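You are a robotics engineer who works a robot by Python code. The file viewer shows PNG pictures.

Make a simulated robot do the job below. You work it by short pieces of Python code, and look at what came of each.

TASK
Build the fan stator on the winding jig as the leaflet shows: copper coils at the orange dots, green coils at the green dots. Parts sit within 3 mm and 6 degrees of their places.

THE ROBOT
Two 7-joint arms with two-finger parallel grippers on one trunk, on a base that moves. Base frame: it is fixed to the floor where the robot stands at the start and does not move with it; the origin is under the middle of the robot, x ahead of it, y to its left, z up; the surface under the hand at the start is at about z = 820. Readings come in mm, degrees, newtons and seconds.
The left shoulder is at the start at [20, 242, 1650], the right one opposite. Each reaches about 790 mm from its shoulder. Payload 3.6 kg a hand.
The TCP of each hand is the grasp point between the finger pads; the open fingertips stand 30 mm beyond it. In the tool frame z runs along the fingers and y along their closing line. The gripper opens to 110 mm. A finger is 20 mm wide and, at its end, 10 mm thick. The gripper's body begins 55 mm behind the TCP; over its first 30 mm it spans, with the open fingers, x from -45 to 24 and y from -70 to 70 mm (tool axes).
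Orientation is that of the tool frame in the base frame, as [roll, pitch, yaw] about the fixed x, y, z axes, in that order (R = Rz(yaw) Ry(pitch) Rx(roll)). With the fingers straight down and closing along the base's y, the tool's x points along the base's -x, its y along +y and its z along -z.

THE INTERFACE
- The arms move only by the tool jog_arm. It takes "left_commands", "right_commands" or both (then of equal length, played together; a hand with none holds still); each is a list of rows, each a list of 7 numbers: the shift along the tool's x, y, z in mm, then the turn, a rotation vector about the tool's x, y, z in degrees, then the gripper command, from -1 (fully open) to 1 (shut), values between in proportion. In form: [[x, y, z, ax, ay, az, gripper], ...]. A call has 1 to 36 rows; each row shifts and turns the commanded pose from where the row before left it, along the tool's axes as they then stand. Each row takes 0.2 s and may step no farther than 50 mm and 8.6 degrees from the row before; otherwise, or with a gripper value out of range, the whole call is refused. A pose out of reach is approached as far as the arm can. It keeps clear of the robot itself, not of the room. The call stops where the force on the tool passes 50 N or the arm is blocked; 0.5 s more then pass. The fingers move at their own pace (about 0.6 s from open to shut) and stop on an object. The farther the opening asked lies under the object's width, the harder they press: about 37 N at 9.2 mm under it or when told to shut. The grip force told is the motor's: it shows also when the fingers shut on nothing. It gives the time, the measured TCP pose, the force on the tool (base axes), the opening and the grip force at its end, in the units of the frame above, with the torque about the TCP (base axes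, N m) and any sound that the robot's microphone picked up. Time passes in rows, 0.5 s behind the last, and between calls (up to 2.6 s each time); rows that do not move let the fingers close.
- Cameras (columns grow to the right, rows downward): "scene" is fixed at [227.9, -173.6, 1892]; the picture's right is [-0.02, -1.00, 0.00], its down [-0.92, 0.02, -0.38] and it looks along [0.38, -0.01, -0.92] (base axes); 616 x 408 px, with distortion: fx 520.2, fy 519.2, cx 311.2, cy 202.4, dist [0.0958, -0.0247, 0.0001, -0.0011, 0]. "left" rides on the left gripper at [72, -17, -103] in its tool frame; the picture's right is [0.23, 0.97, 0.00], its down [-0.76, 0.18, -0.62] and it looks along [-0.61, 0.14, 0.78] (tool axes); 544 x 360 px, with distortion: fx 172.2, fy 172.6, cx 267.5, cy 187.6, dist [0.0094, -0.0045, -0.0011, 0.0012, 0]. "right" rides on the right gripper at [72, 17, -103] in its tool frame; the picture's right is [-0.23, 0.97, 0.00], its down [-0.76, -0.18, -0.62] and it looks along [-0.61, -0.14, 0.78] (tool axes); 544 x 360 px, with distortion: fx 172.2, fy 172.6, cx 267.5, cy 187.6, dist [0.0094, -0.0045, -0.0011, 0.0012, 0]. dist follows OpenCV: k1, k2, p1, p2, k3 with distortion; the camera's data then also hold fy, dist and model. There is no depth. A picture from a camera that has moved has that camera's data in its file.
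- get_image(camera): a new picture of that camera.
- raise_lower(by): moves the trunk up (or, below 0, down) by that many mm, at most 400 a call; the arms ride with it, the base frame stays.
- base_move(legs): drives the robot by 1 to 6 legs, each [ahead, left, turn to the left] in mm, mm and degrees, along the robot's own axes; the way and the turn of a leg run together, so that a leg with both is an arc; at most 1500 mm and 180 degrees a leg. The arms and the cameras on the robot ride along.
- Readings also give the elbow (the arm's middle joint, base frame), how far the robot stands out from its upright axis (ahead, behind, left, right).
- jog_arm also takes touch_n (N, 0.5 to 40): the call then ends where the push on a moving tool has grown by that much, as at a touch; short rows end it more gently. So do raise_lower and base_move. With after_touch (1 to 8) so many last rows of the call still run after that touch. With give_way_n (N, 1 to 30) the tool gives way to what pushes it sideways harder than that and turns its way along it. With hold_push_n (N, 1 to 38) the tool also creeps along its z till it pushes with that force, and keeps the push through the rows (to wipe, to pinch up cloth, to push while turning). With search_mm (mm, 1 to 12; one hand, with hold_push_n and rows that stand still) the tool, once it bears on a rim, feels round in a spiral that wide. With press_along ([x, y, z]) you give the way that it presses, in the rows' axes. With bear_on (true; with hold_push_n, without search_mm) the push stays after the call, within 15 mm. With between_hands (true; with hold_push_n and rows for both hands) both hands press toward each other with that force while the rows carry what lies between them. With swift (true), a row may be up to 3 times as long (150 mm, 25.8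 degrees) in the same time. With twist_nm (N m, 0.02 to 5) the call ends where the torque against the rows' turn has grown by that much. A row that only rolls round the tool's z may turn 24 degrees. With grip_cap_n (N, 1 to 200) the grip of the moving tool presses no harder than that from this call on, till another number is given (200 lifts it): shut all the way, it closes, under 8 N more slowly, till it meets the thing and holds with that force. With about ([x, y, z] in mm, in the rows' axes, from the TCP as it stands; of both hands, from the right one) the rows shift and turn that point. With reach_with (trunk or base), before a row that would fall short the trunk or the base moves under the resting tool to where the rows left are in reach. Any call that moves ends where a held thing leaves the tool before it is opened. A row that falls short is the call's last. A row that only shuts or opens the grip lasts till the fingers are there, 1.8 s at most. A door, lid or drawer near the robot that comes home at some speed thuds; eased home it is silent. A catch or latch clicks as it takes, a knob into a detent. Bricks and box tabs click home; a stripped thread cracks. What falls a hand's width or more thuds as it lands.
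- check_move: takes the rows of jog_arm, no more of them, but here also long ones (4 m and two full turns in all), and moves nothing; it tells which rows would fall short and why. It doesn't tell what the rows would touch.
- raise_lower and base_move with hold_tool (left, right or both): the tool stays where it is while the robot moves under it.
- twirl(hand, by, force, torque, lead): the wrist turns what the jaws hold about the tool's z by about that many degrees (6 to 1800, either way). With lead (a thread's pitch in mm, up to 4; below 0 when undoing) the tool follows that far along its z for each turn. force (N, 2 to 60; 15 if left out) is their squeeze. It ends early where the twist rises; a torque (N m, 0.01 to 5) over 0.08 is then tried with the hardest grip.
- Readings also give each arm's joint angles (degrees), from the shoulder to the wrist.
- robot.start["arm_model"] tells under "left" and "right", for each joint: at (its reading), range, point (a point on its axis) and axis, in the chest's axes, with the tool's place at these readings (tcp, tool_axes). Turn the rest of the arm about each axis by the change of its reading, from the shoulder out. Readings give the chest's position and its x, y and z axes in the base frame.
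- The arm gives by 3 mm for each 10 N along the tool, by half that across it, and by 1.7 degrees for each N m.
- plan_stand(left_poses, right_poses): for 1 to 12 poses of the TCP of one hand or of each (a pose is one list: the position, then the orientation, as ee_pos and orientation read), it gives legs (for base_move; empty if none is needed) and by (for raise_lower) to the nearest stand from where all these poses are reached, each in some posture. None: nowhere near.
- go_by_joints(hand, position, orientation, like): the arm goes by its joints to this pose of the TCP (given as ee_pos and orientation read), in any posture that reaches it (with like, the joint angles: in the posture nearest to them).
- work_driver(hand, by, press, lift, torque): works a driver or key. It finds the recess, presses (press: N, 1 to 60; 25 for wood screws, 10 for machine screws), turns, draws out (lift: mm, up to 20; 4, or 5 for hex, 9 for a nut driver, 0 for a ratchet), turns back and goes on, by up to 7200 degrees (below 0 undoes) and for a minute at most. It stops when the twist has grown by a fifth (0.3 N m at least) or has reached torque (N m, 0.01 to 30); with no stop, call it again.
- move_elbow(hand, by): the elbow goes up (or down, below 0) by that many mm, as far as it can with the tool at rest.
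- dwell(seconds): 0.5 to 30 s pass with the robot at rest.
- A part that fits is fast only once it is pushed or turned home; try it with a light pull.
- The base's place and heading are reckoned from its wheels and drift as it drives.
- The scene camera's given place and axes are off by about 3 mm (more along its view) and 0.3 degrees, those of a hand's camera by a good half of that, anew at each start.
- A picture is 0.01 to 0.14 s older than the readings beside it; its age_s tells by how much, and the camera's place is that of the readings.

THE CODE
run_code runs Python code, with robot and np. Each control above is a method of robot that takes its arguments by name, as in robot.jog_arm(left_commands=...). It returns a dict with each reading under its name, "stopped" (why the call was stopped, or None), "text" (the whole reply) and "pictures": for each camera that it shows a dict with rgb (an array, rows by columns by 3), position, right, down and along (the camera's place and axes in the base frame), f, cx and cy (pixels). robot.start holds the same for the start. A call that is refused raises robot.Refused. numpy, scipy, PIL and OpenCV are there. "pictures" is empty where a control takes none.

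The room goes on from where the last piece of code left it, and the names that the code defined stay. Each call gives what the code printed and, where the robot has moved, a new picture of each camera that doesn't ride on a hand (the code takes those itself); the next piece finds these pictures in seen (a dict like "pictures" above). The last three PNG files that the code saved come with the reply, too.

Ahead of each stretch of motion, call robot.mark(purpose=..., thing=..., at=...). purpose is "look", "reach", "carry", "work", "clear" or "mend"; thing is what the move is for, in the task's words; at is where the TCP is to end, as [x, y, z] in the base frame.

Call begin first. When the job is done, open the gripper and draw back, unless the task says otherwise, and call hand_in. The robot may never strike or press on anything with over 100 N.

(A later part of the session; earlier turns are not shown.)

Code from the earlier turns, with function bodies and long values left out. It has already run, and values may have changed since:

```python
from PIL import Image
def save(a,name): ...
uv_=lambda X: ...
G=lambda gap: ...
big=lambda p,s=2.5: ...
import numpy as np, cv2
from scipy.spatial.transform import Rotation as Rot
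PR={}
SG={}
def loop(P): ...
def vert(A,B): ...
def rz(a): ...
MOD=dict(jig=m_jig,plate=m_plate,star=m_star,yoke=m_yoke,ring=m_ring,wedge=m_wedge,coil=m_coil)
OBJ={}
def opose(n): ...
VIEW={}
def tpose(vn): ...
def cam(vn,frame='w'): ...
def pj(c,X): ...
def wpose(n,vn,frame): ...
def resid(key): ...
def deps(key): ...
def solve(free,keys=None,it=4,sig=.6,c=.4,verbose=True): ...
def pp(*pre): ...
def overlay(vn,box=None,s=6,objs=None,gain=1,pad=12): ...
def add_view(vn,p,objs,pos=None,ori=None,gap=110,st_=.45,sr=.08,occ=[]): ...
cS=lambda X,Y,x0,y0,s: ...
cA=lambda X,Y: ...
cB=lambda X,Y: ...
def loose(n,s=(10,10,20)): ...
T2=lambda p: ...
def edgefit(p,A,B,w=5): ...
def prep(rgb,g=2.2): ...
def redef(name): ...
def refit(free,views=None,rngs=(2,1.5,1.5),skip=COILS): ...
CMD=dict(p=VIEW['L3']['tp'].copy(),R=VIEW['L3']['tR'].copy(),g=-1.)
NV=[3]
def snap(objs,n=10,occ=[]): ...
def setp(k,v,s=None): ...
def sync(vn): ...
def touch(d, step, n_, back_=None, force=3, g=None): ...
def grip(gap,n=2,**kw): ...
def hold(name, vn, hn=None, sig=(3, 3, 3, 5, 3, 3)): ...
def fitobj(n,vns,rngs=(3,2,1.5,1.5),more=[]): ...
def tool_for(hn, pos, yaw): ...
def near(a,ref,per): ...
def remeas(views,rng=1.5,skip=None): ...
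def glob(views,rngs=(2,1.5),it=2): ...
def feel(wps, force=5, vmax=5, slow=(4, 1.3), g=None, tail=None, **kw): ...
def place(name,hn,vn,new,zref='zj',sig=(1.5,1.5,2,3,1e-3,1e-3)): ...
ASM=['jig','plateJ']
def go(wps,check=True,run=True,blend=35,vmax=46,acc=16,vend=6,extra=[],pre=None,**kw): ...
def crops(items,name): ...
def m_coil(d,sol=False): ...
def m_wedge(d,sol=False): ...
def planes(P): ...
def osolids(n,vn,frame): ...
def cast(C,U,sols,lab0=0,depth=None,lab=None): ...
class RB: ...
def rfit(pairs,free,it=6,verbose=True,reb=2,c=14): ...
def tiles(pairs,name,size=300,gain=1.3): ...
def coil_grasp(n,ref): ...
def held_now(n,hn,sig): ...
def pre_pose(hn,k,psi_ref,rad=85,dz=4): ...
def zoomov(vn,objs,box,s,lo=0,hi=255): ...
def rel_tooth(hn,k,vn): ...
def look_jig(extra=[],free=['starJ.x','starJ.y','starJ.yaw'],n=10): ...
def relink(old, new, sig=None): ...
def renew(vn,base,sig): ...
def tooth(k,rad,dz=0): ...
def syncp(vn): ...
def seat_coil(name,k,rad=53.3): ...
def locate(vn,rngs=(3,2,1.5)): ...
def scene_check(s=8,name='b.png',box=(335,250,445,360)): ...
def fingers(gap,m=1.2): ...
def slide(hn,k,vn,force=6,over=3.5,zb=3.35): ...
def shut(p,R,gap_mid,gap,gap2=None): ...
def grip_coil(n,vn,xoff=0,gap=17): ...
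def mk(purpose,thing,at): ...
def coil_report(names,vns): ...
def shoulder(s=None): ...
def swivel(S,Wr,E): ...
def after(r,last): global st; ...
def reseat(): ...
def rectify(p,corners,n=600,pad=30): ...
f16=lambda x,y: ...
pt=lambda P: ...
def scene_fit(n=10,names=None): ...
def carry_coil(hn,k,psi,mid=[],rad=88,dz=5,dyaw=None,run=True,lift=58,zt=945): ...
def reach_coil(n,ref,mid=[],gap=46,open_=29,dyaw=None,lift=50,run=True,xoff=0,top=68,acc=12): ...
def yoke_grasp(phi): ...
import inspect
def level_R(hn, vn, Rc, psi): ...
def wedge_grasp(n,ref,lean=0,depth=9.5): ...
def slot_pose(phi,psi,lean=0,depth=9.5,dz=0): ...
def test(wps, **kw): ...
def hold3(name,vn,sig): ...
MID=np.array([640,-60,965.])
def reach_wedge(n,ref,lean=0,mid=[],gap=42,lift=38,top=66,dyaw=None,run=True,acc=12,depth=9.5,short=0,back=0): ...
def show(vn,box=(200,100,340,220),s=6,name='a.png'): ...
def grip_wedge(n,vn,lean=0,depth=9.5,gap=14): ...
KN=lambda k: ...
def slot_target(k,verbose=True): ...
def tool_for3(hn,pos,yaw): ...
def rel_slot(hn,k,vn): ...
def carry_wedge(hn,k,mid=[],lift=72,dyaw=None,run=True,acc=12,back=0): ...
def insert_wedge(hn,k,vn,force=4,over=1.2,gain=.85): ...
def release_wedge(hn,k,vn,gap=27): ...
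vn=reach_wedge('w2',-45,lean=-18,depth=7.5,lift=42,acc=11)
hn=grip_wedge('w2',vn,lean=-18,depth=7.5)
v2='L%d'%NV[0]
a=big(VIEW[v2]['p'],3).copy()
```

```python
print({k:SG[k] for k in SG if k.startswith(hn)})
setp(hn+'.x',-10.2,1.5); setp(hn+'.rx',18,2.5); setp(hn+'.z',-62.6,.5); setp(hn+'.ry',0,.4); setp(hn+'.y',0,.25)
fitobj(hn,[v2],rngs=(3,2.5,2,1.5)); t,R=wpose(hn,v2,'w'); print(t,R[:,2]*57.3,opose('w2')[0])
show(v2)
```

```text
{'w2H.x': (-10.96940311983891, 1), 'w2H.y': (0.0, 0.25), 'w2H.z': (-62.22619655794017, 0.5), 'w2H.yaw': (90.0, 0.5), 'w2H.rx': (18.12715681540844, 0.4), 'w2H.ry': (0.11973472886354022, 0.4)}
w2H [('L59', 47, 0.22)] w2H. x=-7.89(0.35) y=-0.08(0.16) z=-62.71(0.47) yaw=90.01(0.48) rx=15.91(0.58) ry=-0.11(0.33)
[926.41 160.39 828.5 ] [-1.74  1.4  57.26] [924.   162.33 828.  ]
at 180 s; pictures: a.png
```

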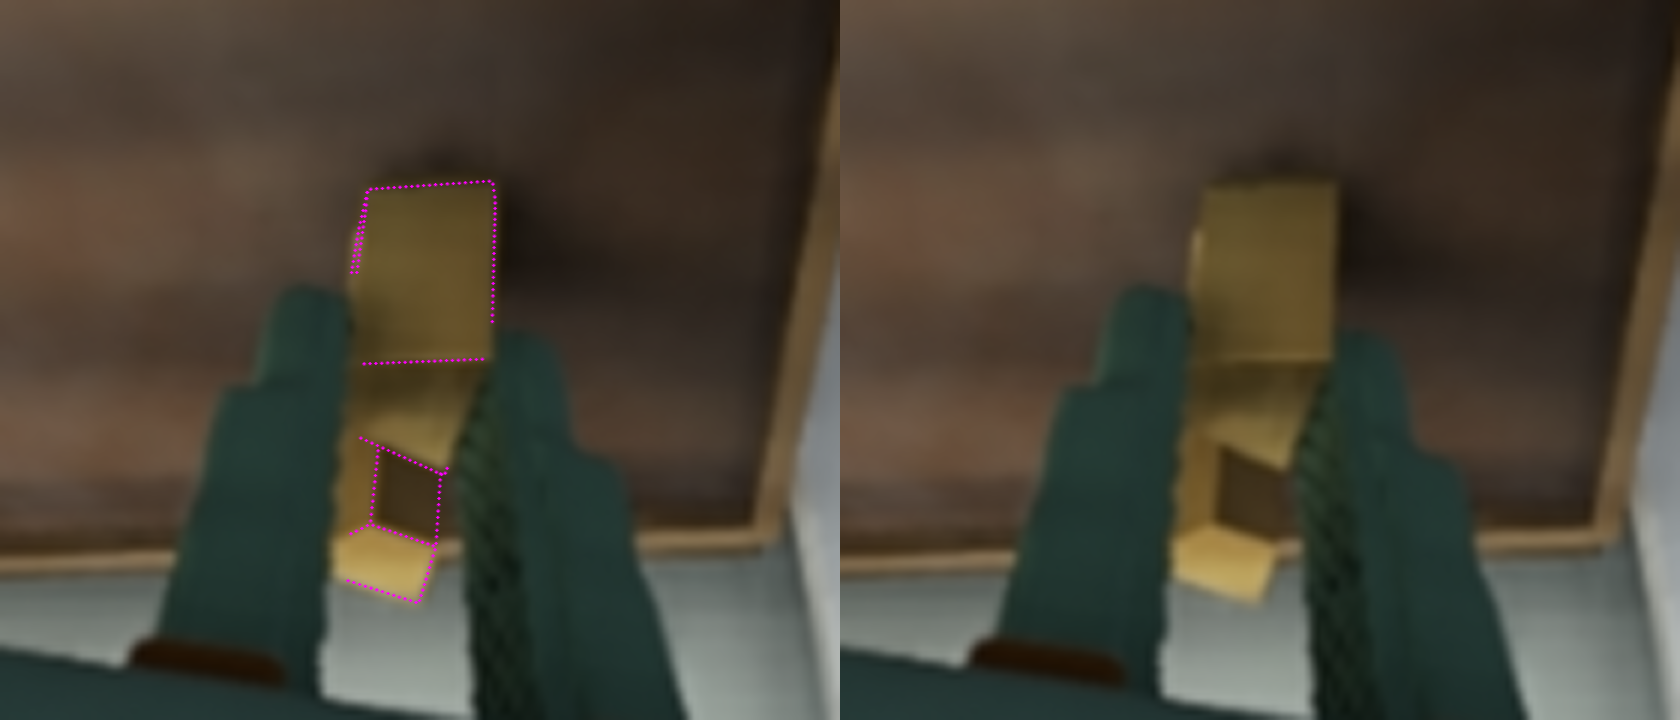

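```python
use=[('L20','w5'),('L23','w4'),('L27','w2'),('L32','w6'),('L40','w4'),('L44','w3b'),('L54','w3b'),('L54','w4'),('L58','w2'),('L27','w1')]
crops([(VIEW[v]['p'],RB(v,n).box,7,1.6) for v,n in use[:5]],'a.png'); crops([(VIEW[v]['p'],RB(v,n).box,7,1.6) for v,n in use[5:]],'b.png')
sv={k:PR[k] for k in PR if k.startswith('wedge:')}
for init in [dict(hm=4,a0=2.5,b0=9,e0=.02,e1=.02),dict(hm=4,a0=3.5,b0=8.5,e0=3,e1=3),dict(hm=8,a0=3.2,b0=9.8,e0=.02,e1=.02)]:
    for k in sv: setp(k,sv[k])
    for k,v in init.items(): setp('wedge:'+k,v)
    pr=[]
    for v,n in use:
        c=relink(n,'tmp%s%s'%(v,n),(2,2,.3,3,1e-3,1e-3)); VIEW[v]['objs'][VIEW[v]['objs'].index(n)]=c; pr.append((v,c))
    rfit(pr,['tmp','wedge:'],it=8); print({k[6:]:round(float(PR[k]),2) for k in sv})
    for (v,n),(_,c) in zip(use,pr): VIEW[v]['objs'][VIEW[v]['objs'].index(c)]=n; del OBJ[c]
    for k in [k for k in PR if k.startswith('tmp')]: del PR[k]; del SG[k]
for k in sv: setp(k,sv[k])
```

```text
L20/tmpL20w5:1.8 L23/tmpL23w4:1.0 L27/tmpL27w2:1.4 L32/tmpL32w6:1.5 L40/tmpL40w4:1.4 L44/tmpL44w3b:1.5 L54/tmpL54w3b:1.1 L54/tmpL54w4:1.5 L58/tmpL58w2:1.4 L27/tmpL27w1:3.0 last step 0.09
{'l': 18.86, 'a': 6.24, 'b': 12.8, 'h': 41.67, 'hm': 6.05, 'e0': 0.36, 'e1': -0.96, 'a0': 4.61, 'b0': 9.42}
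L20/tmpL20w5:1.8 L23/tmpL23w4:1.0 L27/tmpL27w2:1.5 L32/tmpL32w6:1.5 L40/tmpL40w4:1.4 L44/tmpL44w3b:1.6 L54/tmpL54w3b:1.1 L54/tmpL54w4:1.6 L58/tmpL58w2:1.5 L27/tmpL27w1:3.0 last step 0.14
{'l': 18.85, 'a': 6.23, 'b': 12.78, 'h': 41.79, 'hm': 5.95, 'e0': 1.23, 'e1': 2.83, 'a0': 5.0, 'b0': 10.15}
L20/tmpL20w5:1.8 L23/tmpL23w4:1.0 L27/tmpL27w2:1.4 L32/tmpL32w6:1.6 L40/tmpL40w4:1.4 L44/tmpL44w3b:1.5 L54/tmpL54w3b:1.1 L54/tmpL54w4:1.5 L58/tmpL58w2:1.5 L27/tmpL27w1:3.0 last step 0.16
{'l': 18.87, 'a': 6.24, 'b': 12.81, 'h': 41.63, 'hm': 6.1, 'e0': 0.44, 'e1': -0.79, 'a0': 4.57, 'b0': 10.19}
at 180 s; pictures: none, as the robot has not moved
```

View /tmp/a.png

```text
The path /tmp/a.png does not exist. Please provide a valid path.
```

```python
crops([(VIEW[v]['p'],RB(v,n).box,7,1.6) for v,n in use[:5]],'c.png'); crops([(VIEW[v]['p'],RB(v,n).box,7,1.6) for v,n in use[5:]],'d.png')
```

```text
at 180 s; pictures: none, as the robot has not moved
```

```python
import os; print(os.getcwd(),[(f,Image.open(f).size) for f in os.listdir('.') if f.endswith('.png')][:8])
sel=[('L27','w2'),('L23','w4'),('L58','w2'),('L54','w4')]
crops([(VIEW[v]['p'],RB(v,n).box,6,1.6) for v,n in sel],'a.png'); print(Image.open('a.png').size)
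```

```text
/workdir/runs/start0 [('left0.png', (1632, 1080)), ('a.png', (2256, 483)), ('c.png', (2256, 483)), ('d.png', (2186, 448)), ('right0.png', (1632, 1080)), ('scene0.png', (1848, 1224)), ('b.png', (2186, 448))]
(1494, 378)
at 180 s; pictures: a.png
```

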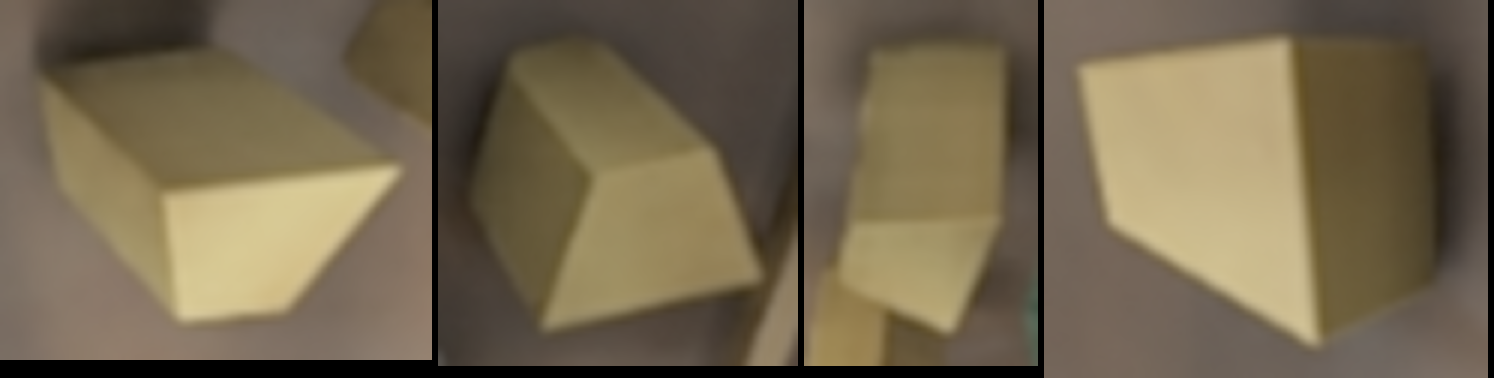

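```python
for k,v in dict(hm=4.0,a0=3.6,b0=8.2,e0=3.2,e1=3.2,h=41.5,l=18.88,a=6.24,b=12.82).items(): setp('wedge:'+k,v)
setp(hn+'.x',-10.,1.5); setp(hn+'.rx',18,1.5); setp(hn+'.z',-62.6,.5)
rfit([(v2,hn)],[hn+'.'],it=10); pp(hn+'.'); t,R=wpose(hn,v2,'w'); print(t,R[:,2]*57.3,opose('w2')[0])
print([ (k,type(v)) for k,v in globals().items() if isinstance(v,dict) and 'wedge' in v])
show(v2)
```

```text
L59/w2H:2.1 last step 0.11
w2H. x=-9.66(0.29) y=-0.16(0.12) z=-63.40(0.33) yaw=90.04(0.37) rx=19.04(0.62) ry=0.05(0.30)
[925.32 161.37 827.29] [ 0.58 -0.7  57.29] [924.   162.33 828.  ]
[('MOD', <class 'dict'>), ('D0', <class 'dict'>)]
at 180 s; pictures: a.png
```

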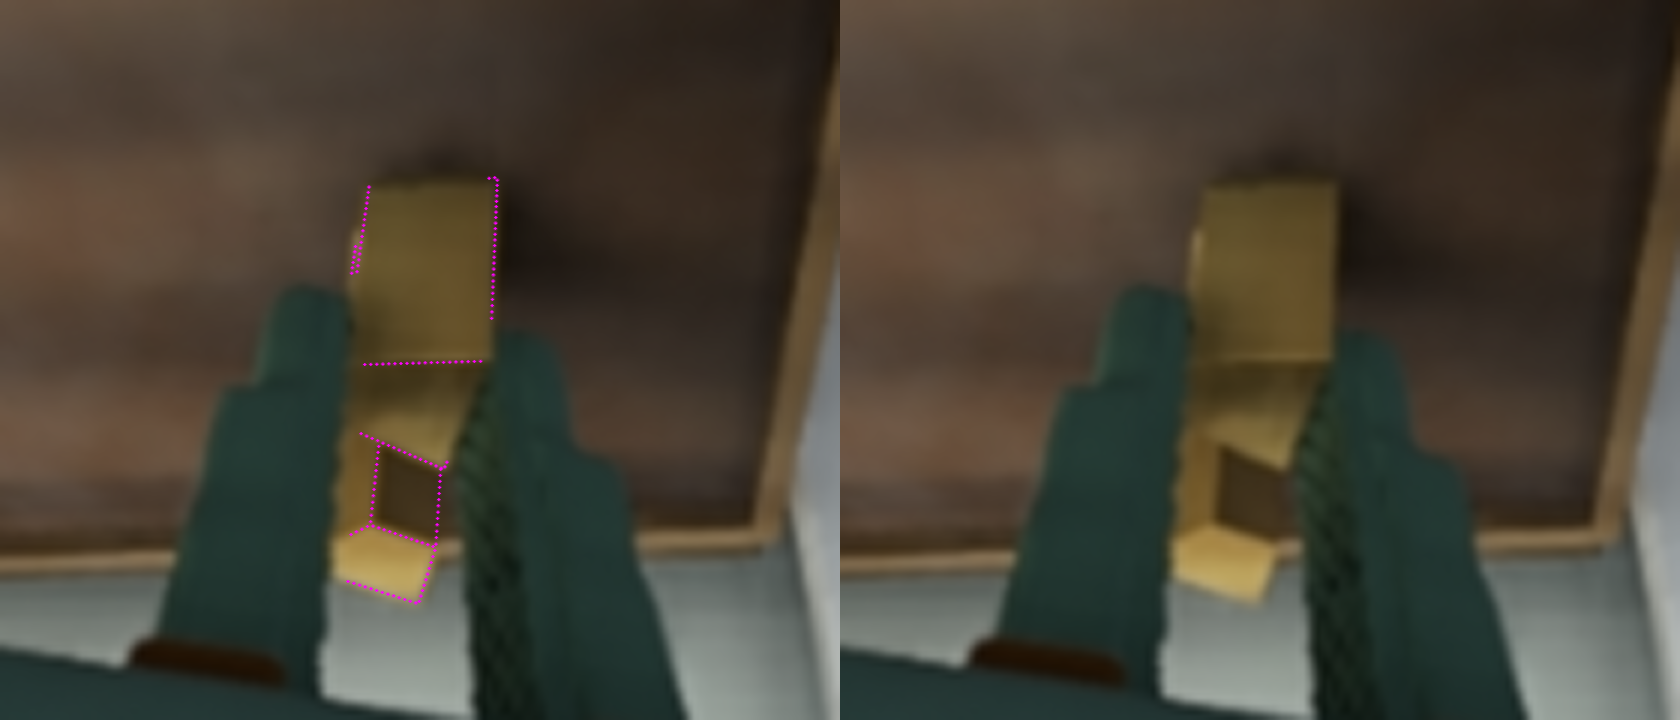

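```python
_mw=m_wedge
def m_wedge2(d,sol=False):
    if sol: return _mw(d,True)
    l=d['l']/2; M=np.array([[-l,-d['a'],d['hm']],[l,-d['b'],d['hm']],[l,d['b'],d['hm']],[-l,d['a'],d['hm']]]); T=M*[1,1,0]+[0,0,d['h']]
    return np.concatenate([loop(T),loop(M),vert(M,T)])
print(MOD['wedge']); MOD['wedge']=m_wedge2 if callable(MOD['wedge']) else MOD['wedge']
setp(hn+'.rx',18.3,.6); setp(hn+'.x',-9.5,1); setp(hn+'.z',-63.1,.5); syncp(v2)
vn=carry_wedge(hn,1,acc=11)
```

```text
<function m_wedge at 0x7fdabaac0ae0>
slot 1 phi 44.0 s 57.6 w 1.3 clear [1.13 1.66 1.5 ]
t 184.3 pos [ 469.7 -285.   943. ] yaw -45.50 tilt [ 12.41 -12.77] err [-0.09 -0.19 -1.38] F [0.6, 0.3, 0.2] T [0.0, 0.0, 0.03] gap 18.2 14.5 q [55, 22, -64, 114, 87, -132, 119] sw -35
L60 tp-cmd [ 0.46  0.34 -1.18] raw [  71.73  -17.32 -103.69] [-32.51 -25.76  73.74]
L60/w2H:2.5 last step 0.08
w2H. x=-9.18(0.19) y=-0.03(0.13) z=-63.57(0.39) yaw=89.76(0.43) rx=18.56(0.39) ry=-0.01(0.33)
arm err [ 1.27 -0.44 -1.71] rel (array([ 0.57, -1.44, 32.41]), np.float64(0.32), array([ 0.05, -0.45, 57.3 ])) {'jig': 272, 'plateJ': 39, 'starJS16': 113, 'yokeJ': 378, 'w2H': 42}
at 184 s; pictures: scene, a.png
```

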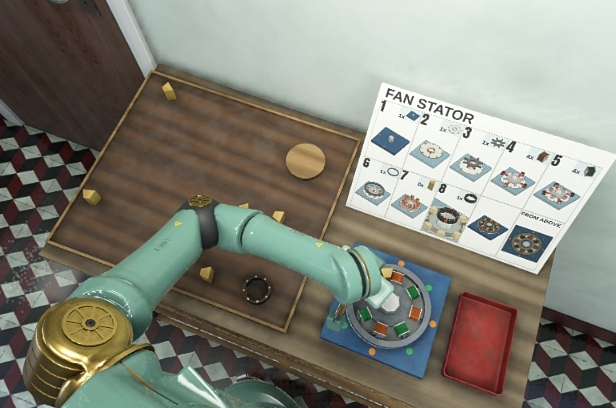

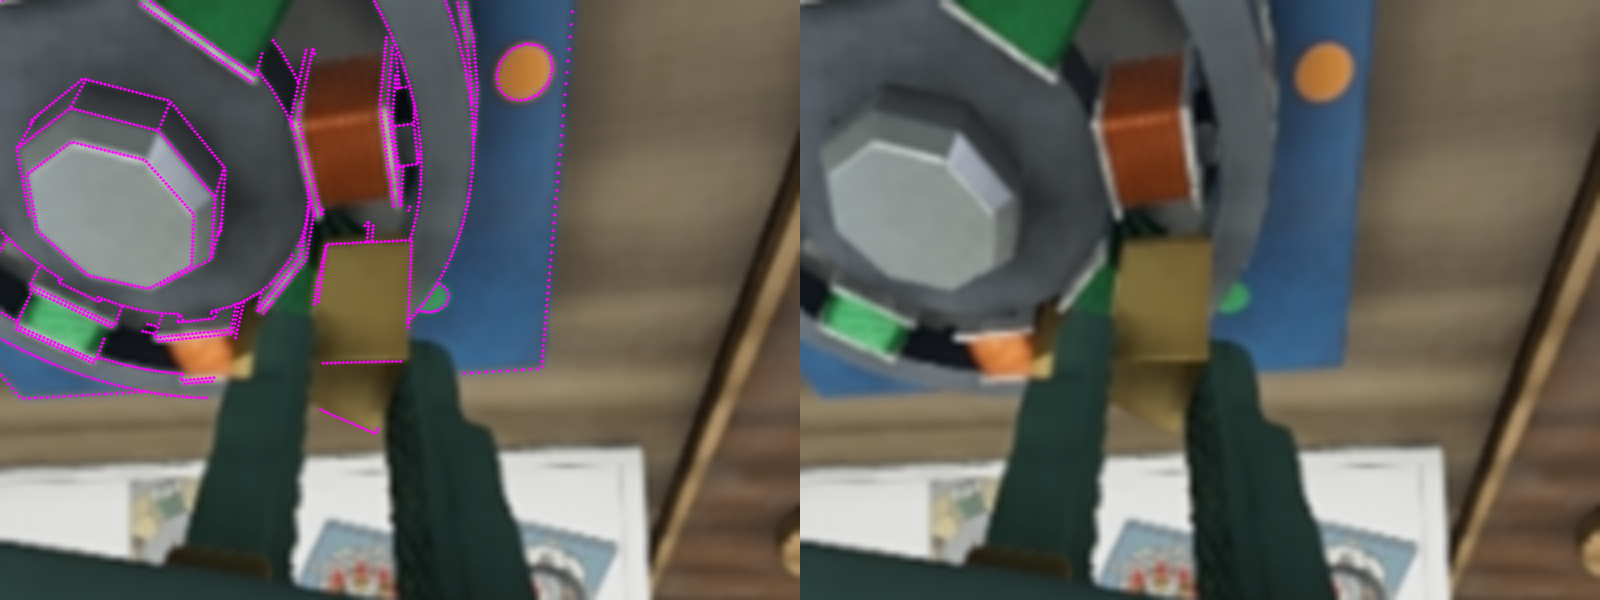

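```python
vn=insert_wedge(hn,1,vn,over=1.8)
```

```text
t 186.7 pos [ 470.8 -285.3  909.6] yaw -45.60 tilt [ 12.38 -12.79] err [ 0.94 -0.59  1.14] F [0.6, 0.3, 0.2] T [0.03, 0.02, -0.02] gap 18.2 14.5 q [51, 22, -65, 111, 78, -126, 113] sw -37
L61 tp-cmd [ 0.69 -0.53  1.45] raw [  72.19  -19.2  -103.94] [-32.67 -25.8   73.8 ]
L61/w2H:2.1 last step 0.07
w2H. x=-9.69(0.38) y=0.02(0.19) z=-63.10(0.40) yaw=89.93(0.44) rx=18.60(0.50) ry=0.03(0.35)
rel (array([ 0.31, -0.66, -0.79]), np.float64(0.45), array([ 0.07, -0.49, 57.3 ]))
at 187 s; pictures: scene, a.png
```

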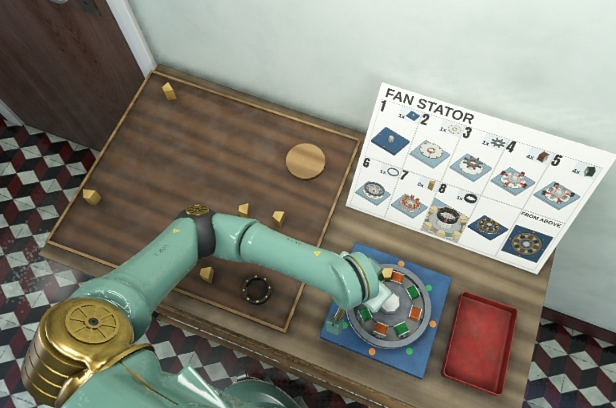

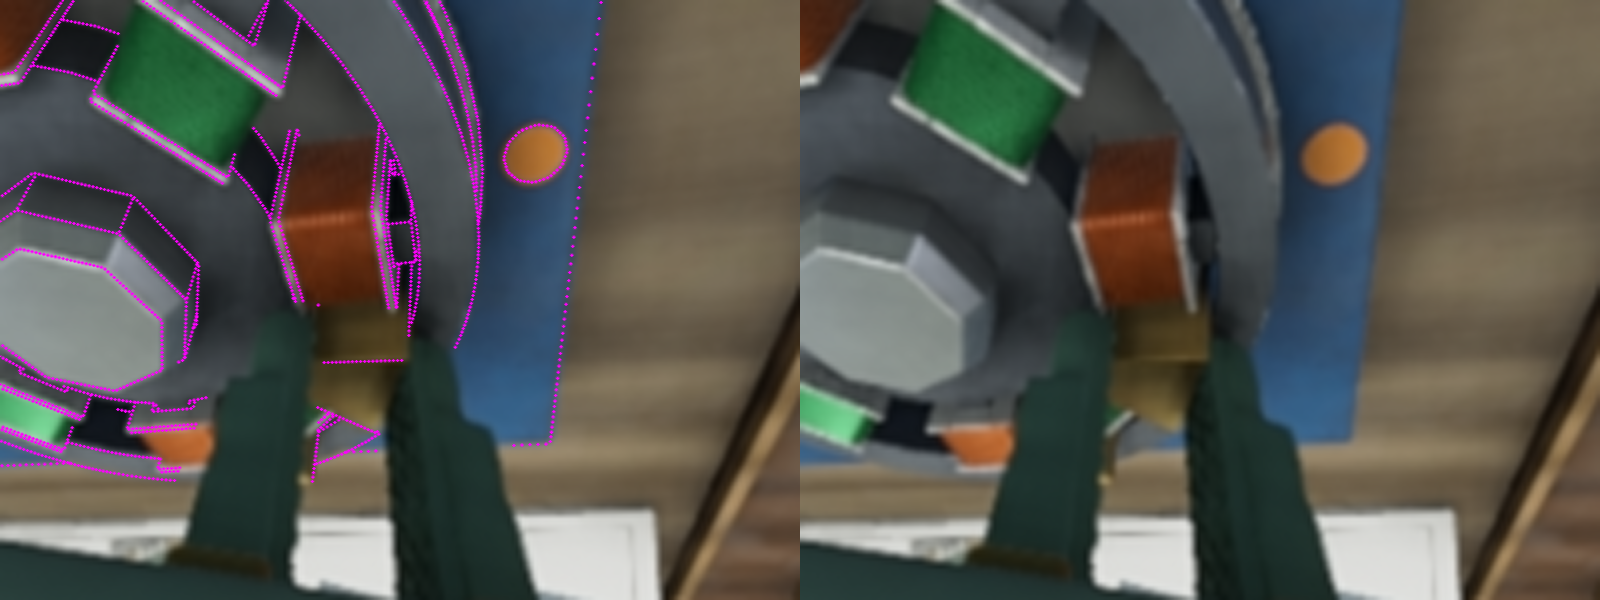

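```python
release_wedge(hn,1,vn)
vn=reach_wedge('w6',-26,lift=44,acc=11,top=62)
```

```text
t 187.3 pos [ 470.9 -285.1  909.4] yaw -45.60 tilt [ 12.59 -12.72] err [0.23 0.31 0.22] F [0.6, -0.1, 1.0] T [0.03, -0.02, 0.0] gap 27.2 0.0 q [51, 22, -65, 111, 78, -126, 113] sw -37
t 190.0 pos [ 630.1 -117.2  890.6] yaw -25.60 tilt [-0.09  0.27] err [-0.3  -0.12  0.6 ] F [-0.4, 0.2, 0.7] T [-0.03, -0.02, 0.03] gap 41.8 0.0 q [41, 51, -45, 106, 100, -119, 100] sw -24
L62 tp-cmd [-0.28  0.27  0.48] raw [  72.15  -18.07 -103.11] [-32.45 -25.74  73.84]
L62/w6:1.3 last step 0.01
in hand [  1.07   0.22 -62.51] top [  0.96   0.32 -30.51] -89.44243793406285 arm err [-1.07 -0.01  0.52] {'w5': 87, 'w6': 60, 'w7': 88, 'jig': 53}
at 190 s; pictures: scene, a.png
```

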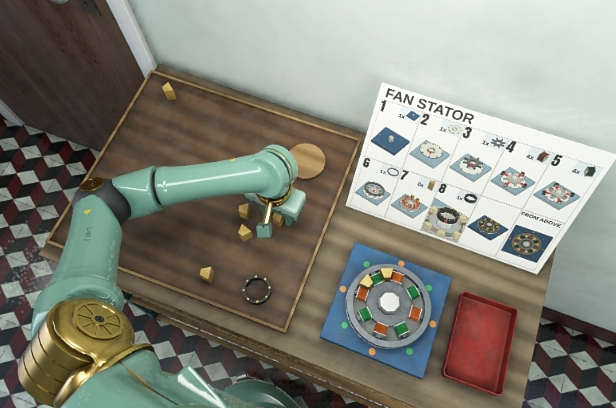

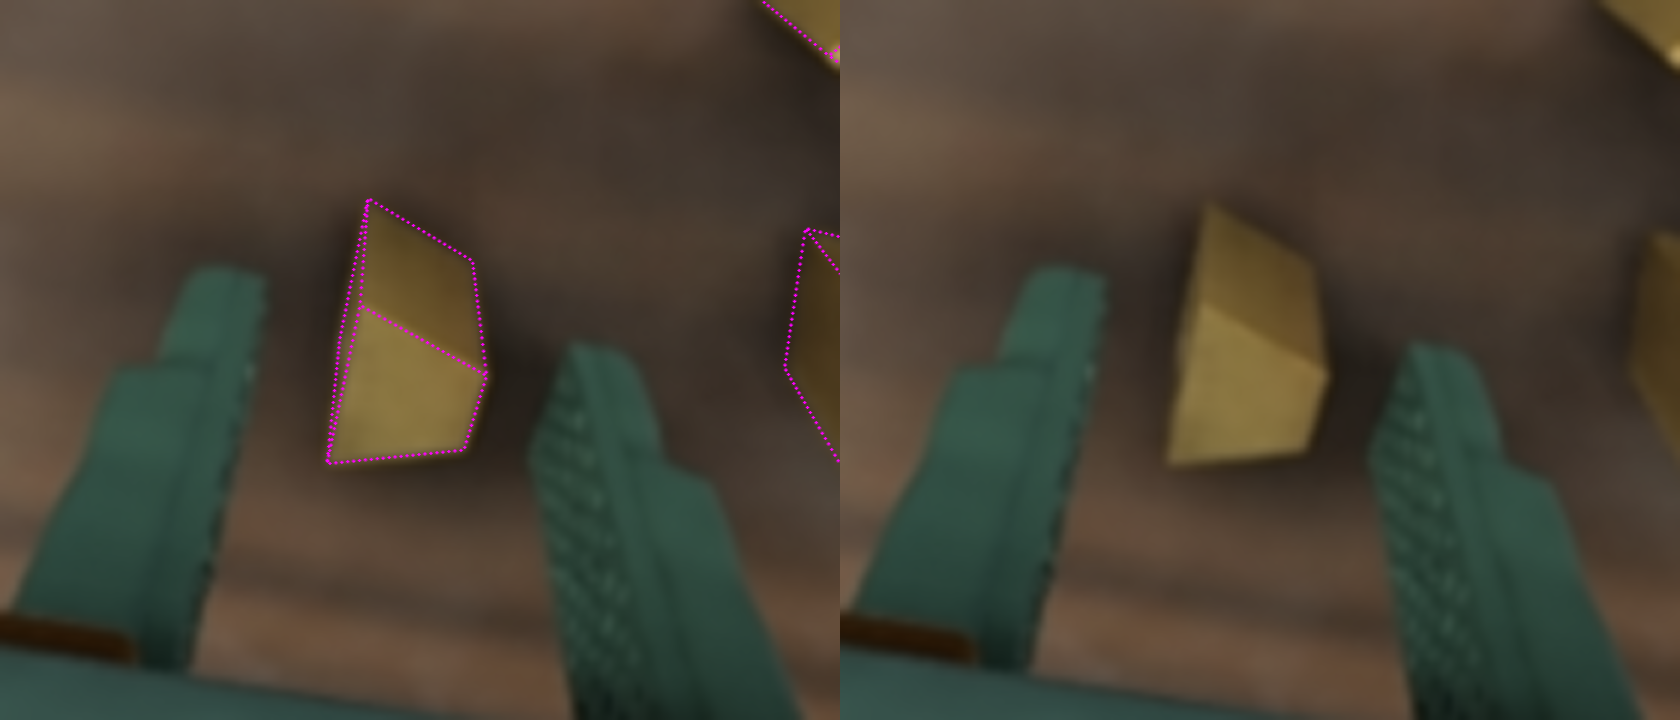

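```python
def asm_report():
    sn=scene_fit(); ws=[w for w in ASM if w[0]=='W']; J=opose('jig')[0]
    for w in ws: loose(w,(1.5,1.5,2))
    rfit([(sn,w) for w in ws],[w+'.' for w in ws],it=5,verbose=False); rfit([(sn,'yokeJ')],['yokeJ.x','yokeJ.y'],it=3,verbose=False)
    print('yoke',opose('yokeJ')[0]-J)
    for w in ws:
        th=PR['jig.yaw']+22.5+45*int(w[1:]); print(w,rz(-th)@(opose(w)[0]-J),'dyaw %.1f'%near(PR[w+'.yaw']-th,0,360))
    return sn
hn=grip_wedge('w6',vn); sn=asm_report()
vn=carry_wedge(hn,2,acc=12,dyaw=-155,lift=78)
```

```text
t 190.7 pos [ 630.9 -117.8  890.1] yaw -24.70 tilt [-0.06  0.36] err [ 0.62 -0.72  0.1 ] F [-0.2, -0.8, 1.2] T [-0.01, 0.01, 0.0] gap 18.1 15.9 q [42, 51, -45, 106, 99, -118, 101] sw -24
L63 tp-cmd [ 0.36  0.07 -0.06] raw [  73.12  -17.41 -102.94] [-32.39 -26.02  73.6 ]
L63/w6H:1.3 last step 0.01
prior [ -0.26   0.   -62.12]
w6H. x=-0.23(0.32) y=-0.02(0.17) z=-62.09(0.42) yaw=-90.04(0.48) rx=0.23(0.35) ry=-0.09(0.35)
star [-0.33  0.62 10.9 ] 0.42707094380780575
K0 to jig [54.42  0.98  3.3 ] dyaw 2.7 to star [54.97  0.13 -7.6 ]
K4 to jig [52.88  0.56  3.3 ] dyaw 0.1 to star [52.34  0.6  -7.6 ]
K-2 to jig [52.7   1.14  3.3 ] dyaw 1.5 to star [53.15  1.29 -7.6 ]
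K2 to jig [54.71  2.15  3.3 ] dyaw 0.4 to star [54.28  1.2  -7.6 ]
K-1 to jig [52.42  0.84  3.6 ] dyaw 1.3 to star [53.12  0.52 -7.3 ]
K3 to jig [52.85  0.43  3.6 ] dyaw 0.4 to star [52.16 -0.04 -7.3 ]
K1 to jig [52.3   1.31  3.6 ] dyaw 1.6 to star [52.38  0.23 -7.3 ]
K-3 to jig [53.26 -0.01  3.6 ] dyaw 0.1 to star [53.19  0.29 -7.3 ]
yoke [-1.24  0.2  10.8 ]
W0 [57.15  1.58  3.25] dyaw -0.2
W1 [57.76  1.35  3.25] dyaw 1.0
slot 2 phi 89.0 s 58.9 w 1.3 clear [0.42 0.53 0.7 ]
t 196.0 pos [ 436.7 -275.3  941.5] yaw 179.60 tilt [ 0.3 -0. ] err [ 0.71 -0.75 -2.08] F [0.0, 0.0, 0.1] T [-0.01, 0.04, -0.04] gap 18.1 15.7 q [61, 19, -67, 106, 111, -136, -8] sw -31
L64 tp-cmd [-0.01 -2.15 -2.35] raw [  70.33  -16.09 -102.83] [-32.46 -25.63  73.73]
L64/w6H:2.0 last step 0.05
w6H. x=-0.05(0.30) y=-0.13(0.18) z=-62.31(0.37) yaw=-89.85(0.45) rx=-0.18(0.34) ry=0.27(0.33)
arm err [ 2.   -1.38 -1.22] rel (array([-1.21, -2.08, 33.06]), np.float64(0.9), array([ 0.32,  0.63, 57.3 ])) {'jig': 368, 'plateJ': 68, 'starJS17': 65, 'yokeJ': 256, 'W0': 31, 'W1': 40, 'w6H': 28}
at 196 s; pictures: scene, a.png
```

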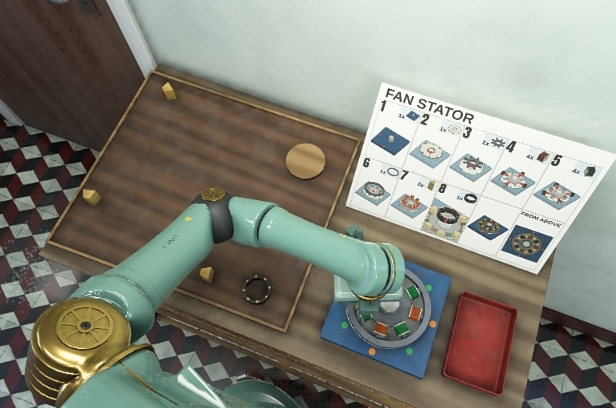

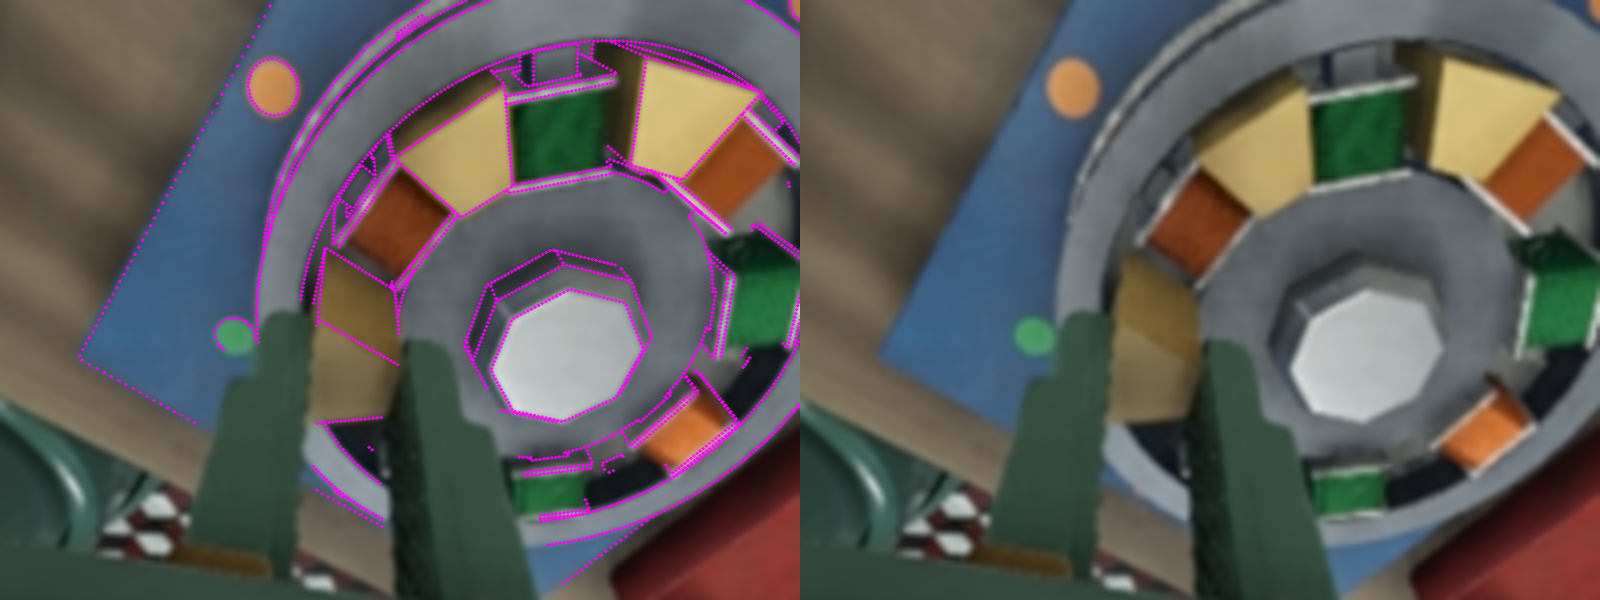

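```python
def refit_slot(k,vn):
    ns=[KN(k),KN(k+1)]
    for n in ns: loose(n,(.7,.7,1.))
    loose('yokeJ',(.5,.5,1)); solve(['yokeJ.x','yokeJ.y'],[(vn,'yokeJ')],verbose=False)
    rfit([(vn,n) for n in ns],[n+'.' for n in ns],it=4); J=opose('jig')[0]
    for n in ns: print(n,rz(-PR['jig.yaw']-45*int(n[1:]))@(opose(n)[0]-J),end=' ')
    print('yoke',opose('yokeJ')[0]-J); slot_target(k)
refit_slot(2,vn)
vn=insert_wedge(hn,2,vn,over=2.2,force=5)
```

```text
L64/K2:3.2 last step 0.08
K2 [54.56  1.76  3.3 ] K3 [52.85  0.43  3.6 ] yoke [-0.89  0.38 10.8 ]
slot 2 phi 89.0 s 58.9 w 1.1 clear [0.6  0.73 0.85]
t 198.4 pos [ 435.2 -273.   909. ] yaw 179.60 tilt [0.3 0.1] err [-1.21  1.88  1.9 ] F [0.9, 1.0, 4.6] T [0.06, 0.02, 0.02] gap 18.1 15.7 q [56, 19, -66, 104, 103, -134, -14] sw -34
L65 tp-cmd [-1.37  0.35  1.54] raw [  71.53  -15.88 -102.6 ] [-32.56 -25.68  73.73]
L65/w6H:1.6 last step 0.03
w6H. x=0.11(0.23) y=-0.21(0.20) z=-62.26(0.31) yaw=-90.02(0.42) rx=-0.10(0.31) ry=0.18(0.31)
rel (array([ 0.73, -0.98, -0.19]), np.float64(0.77), array([ 0.25,  0.51, 57.3 ]))
at 198 s; pictures: scene, a.png
```

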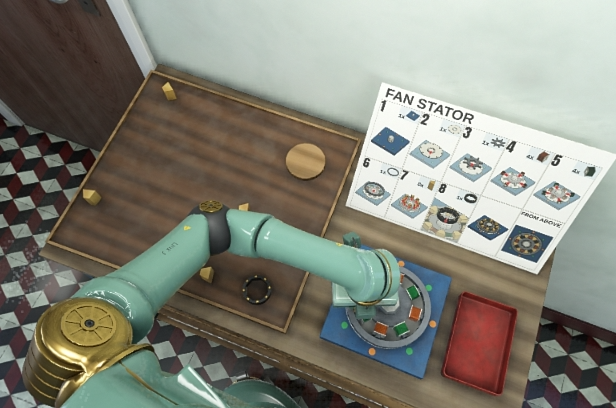

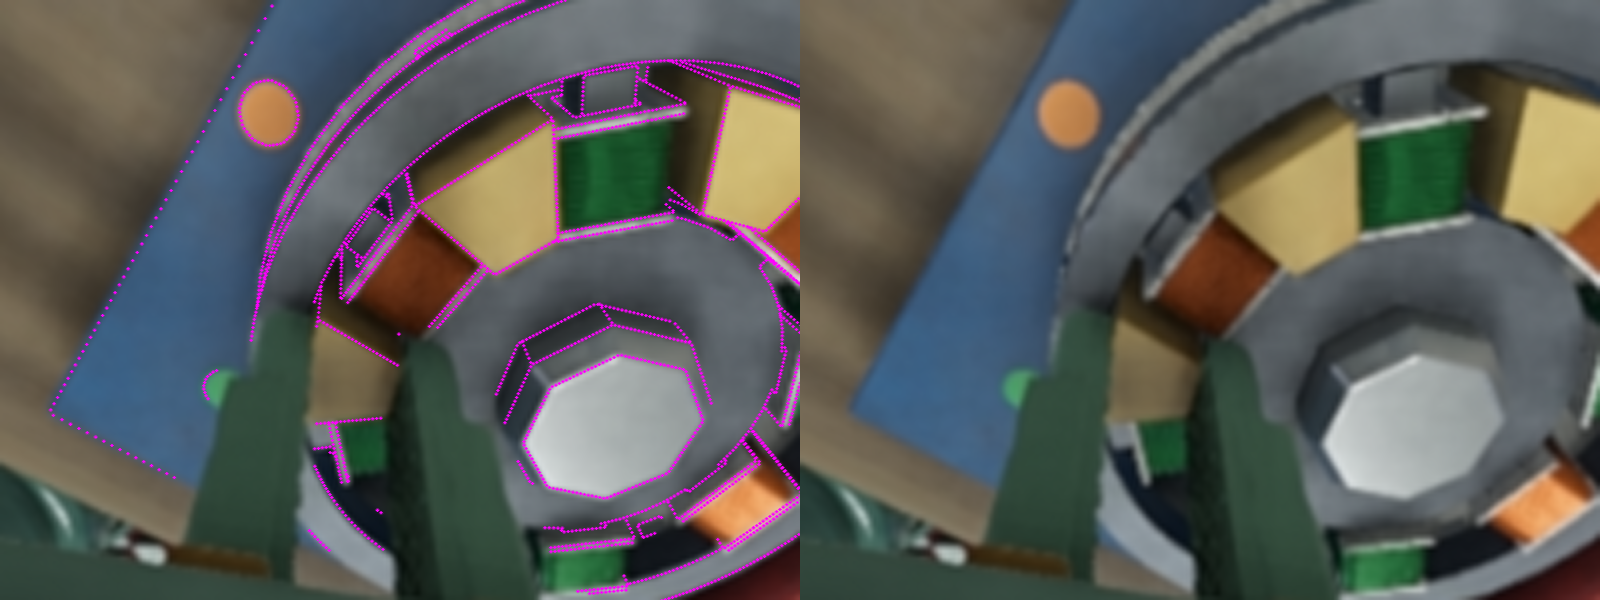

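```python
release_wedge(hn,2,vn)
pg,Rg=wedge_grasp('w1',-151,23,7.)
print('body u max',max(uv_(pg+Rg@[x,y,z])[0] for x in(-45,24) for y in(-75,75) for z in(-55,-85)))
vn=reach_wedge('w1',-151,lean=23,depth=7.,lift=44,acc=10,top=62,mid=[(MID+[20,0,0],rz(12)@Rot.from_rotvec([0,-10,0],degrees=True).as_matrix()@CMD['R'],G(42))])
```

```text
t 199.4 pos [ 435.4 -273.4  908.6] yaw 179.60 tilt [0.3 0.1] err [-1.91  0.65 -0.46] F [0.0, 0.4, -0.7] T [0.01, -0.02, -0.01] gap 27.2 0.0 q [56, 19, -66, 104, 103, -134, -14] sw -35
body u max 886.0531265371975
t 204.2 pos [945.3 133.5 889.6] yaw -149.70 tilt [19.56 11.08] err [-2.57  4.23 -0.52] F [-0.1, -0.8, -0.8] T [-0.01, 0.03, 0.03] gap 42.2 0.0 q [52, 55, -33, 41, 66, -82, -101] sw -25
L66 tp-cmd [-2.33  2.53 -0.25] raw [  70.89  -15.48 -104.33] [-32.35 -25.87  73.77]
L66/w1:1.3 last step 0.02
in hand [ 13.49   2.89 -61.79] top [ -0.06   3.01 -30.06] 89.5327867092913 arm err [-1.88  2.54 -0.01] {'w1': 56}
at 204 s; pictures: scene, a.png
```

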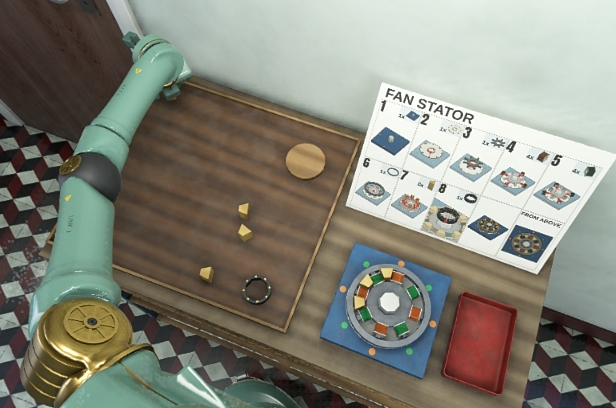

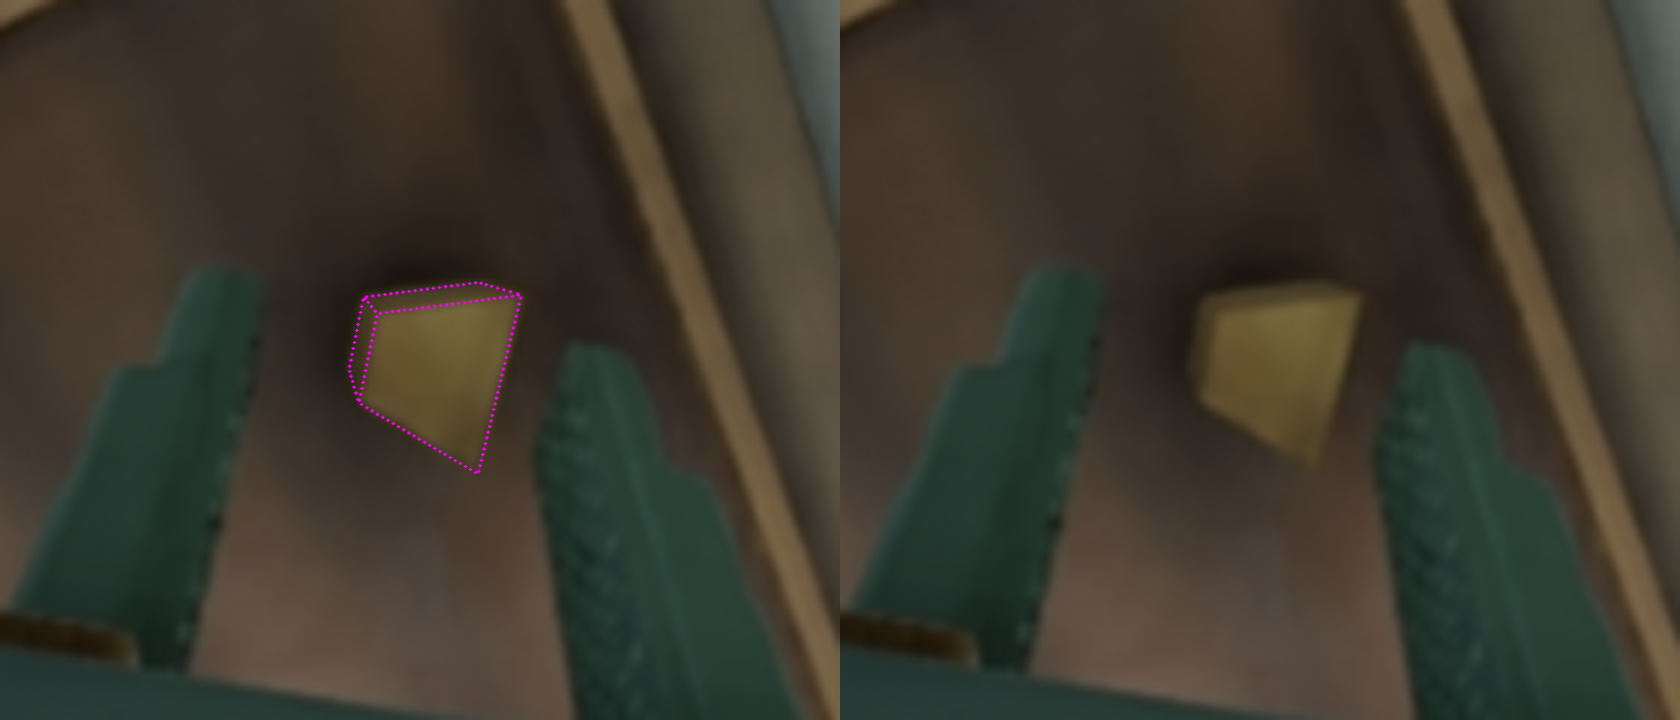

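```python
hn=grip_wedge('w1',vn,lean=23,depth=7.); os.replace('a.png','b.png'); save(np.array(Image.open('b.png')),'b.png'); sn=asm_report()
vn=carry_wedge(hn,4,acc=11,dyaw=-120,lift=76)
```

```text
t 205.7 pos [945.7 129.  889.2] yaw -149.60 tilt [19.46 11.07] err [-1.94 -0.26 -0.92] F [0.5, -0.6, 0.2] T [0.01, -0.06, -0.01] gap 18.5 14.8 q [52, 55, -33, 40, 66, -82, -102] sw -23
L67 tp-cmd [-1.03 -2.05  0.13] raw [  72.51  -14.67 -105.31] [-32.41 -25.88  73.82]
L67/w1H:1.7 last step 0.18
prior [ 11.76   0.   -62.62]
w1H. x=13.62(0.30) y=-0.10(0.21) z=-62.48(0.44) yaw=89.96(0.43) rx=-22.71(0.33) ry=-0.11(0.34)
star [-0.34  0.63 10.9 ] 0.33112657436772963
K0 to jig [54.4   1.01  3.3 ] dyaw 2.5 to star [54.96  0.25 -7.6 ]
K4 to jig [52.88  0.49  3.3 ] dyaw 0.0 to star [52.32  0.64 -7.6 ]
K-2 to jig [52.7   1.19  3.3 ] dyaw 1.5 to star [53.15  1.45 -7.6 ]
K2 to jig [54.71  1.48  3.3 ] dyaw 1.2 to star [54.27  0.61 -7.6 ]
K-1 to jig [52.4   0.86  3.6 ] dyaw 1.2 to star [53.11  0.64 -7.3 ]
K3 to jig [52.89  0.38  3.6 ] dyaw 0.4 to star [52.18  0.   -7.3 ]
K1 to jig [52.28  1.5   3.6 ] dyaw 1.7 to star [52.37  0.49 -7.3 ]
K-3 to jig [53.24 -0.01  3.6 ] dyaw 0.1 to star [53.17  0.39 -7.3 ]
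yoke [-1.23  0.34 10.8 ]
W0 [57.14  1.62  3.25] dyaw -0.5
W1 [57.76  1.35  3.25] dyaw 0.9
W2 [59.38  0.02  3.25] dyaw 0.7
slot 4 phi 179.0 s 58.9 w 0.2 clear [1.07 1.17 1.65]
t 210.7 pos [ 377.8 -321.   939.4] yaw 89.50 tilt [  0.31 -21.84] err [ 0.04  0.16 -4.98] F [-0.2, 0.2, -0.5] T [0.02, 0.0, -0.05] gap 18.5 15.1 q [50, 15, -64, 114, 77, -118, -109] sw -43
L68 tp-cmd [-1.28 -1.08 -4.66] raw [  74.38  -16.36 -103.  ] [-32.59 -25.64  73.79]
L68/w1H:3.2 last step 0.05
w1H. x=14.19(0.20) y=-0.05(0.17) z=-63.14(0.28) yaw=90.10(0.35) rx=-22.81(0.23) ry=0.13(0.28)
arm err [ 0.78 -1.61 -3.19] rel (array([-1.2 ,  1.17, 30.46]), np.float64(0.77), array([ 0.52,  0.23, 57.3 ])) {'jig': 333, 'starJS18': 53, 'yokeJ': 217, 'W0': 50, 'W1': 24, 'W2': 13, 'w1H': 22}
at 211 s; pictures: scene, b.png, a.png
```

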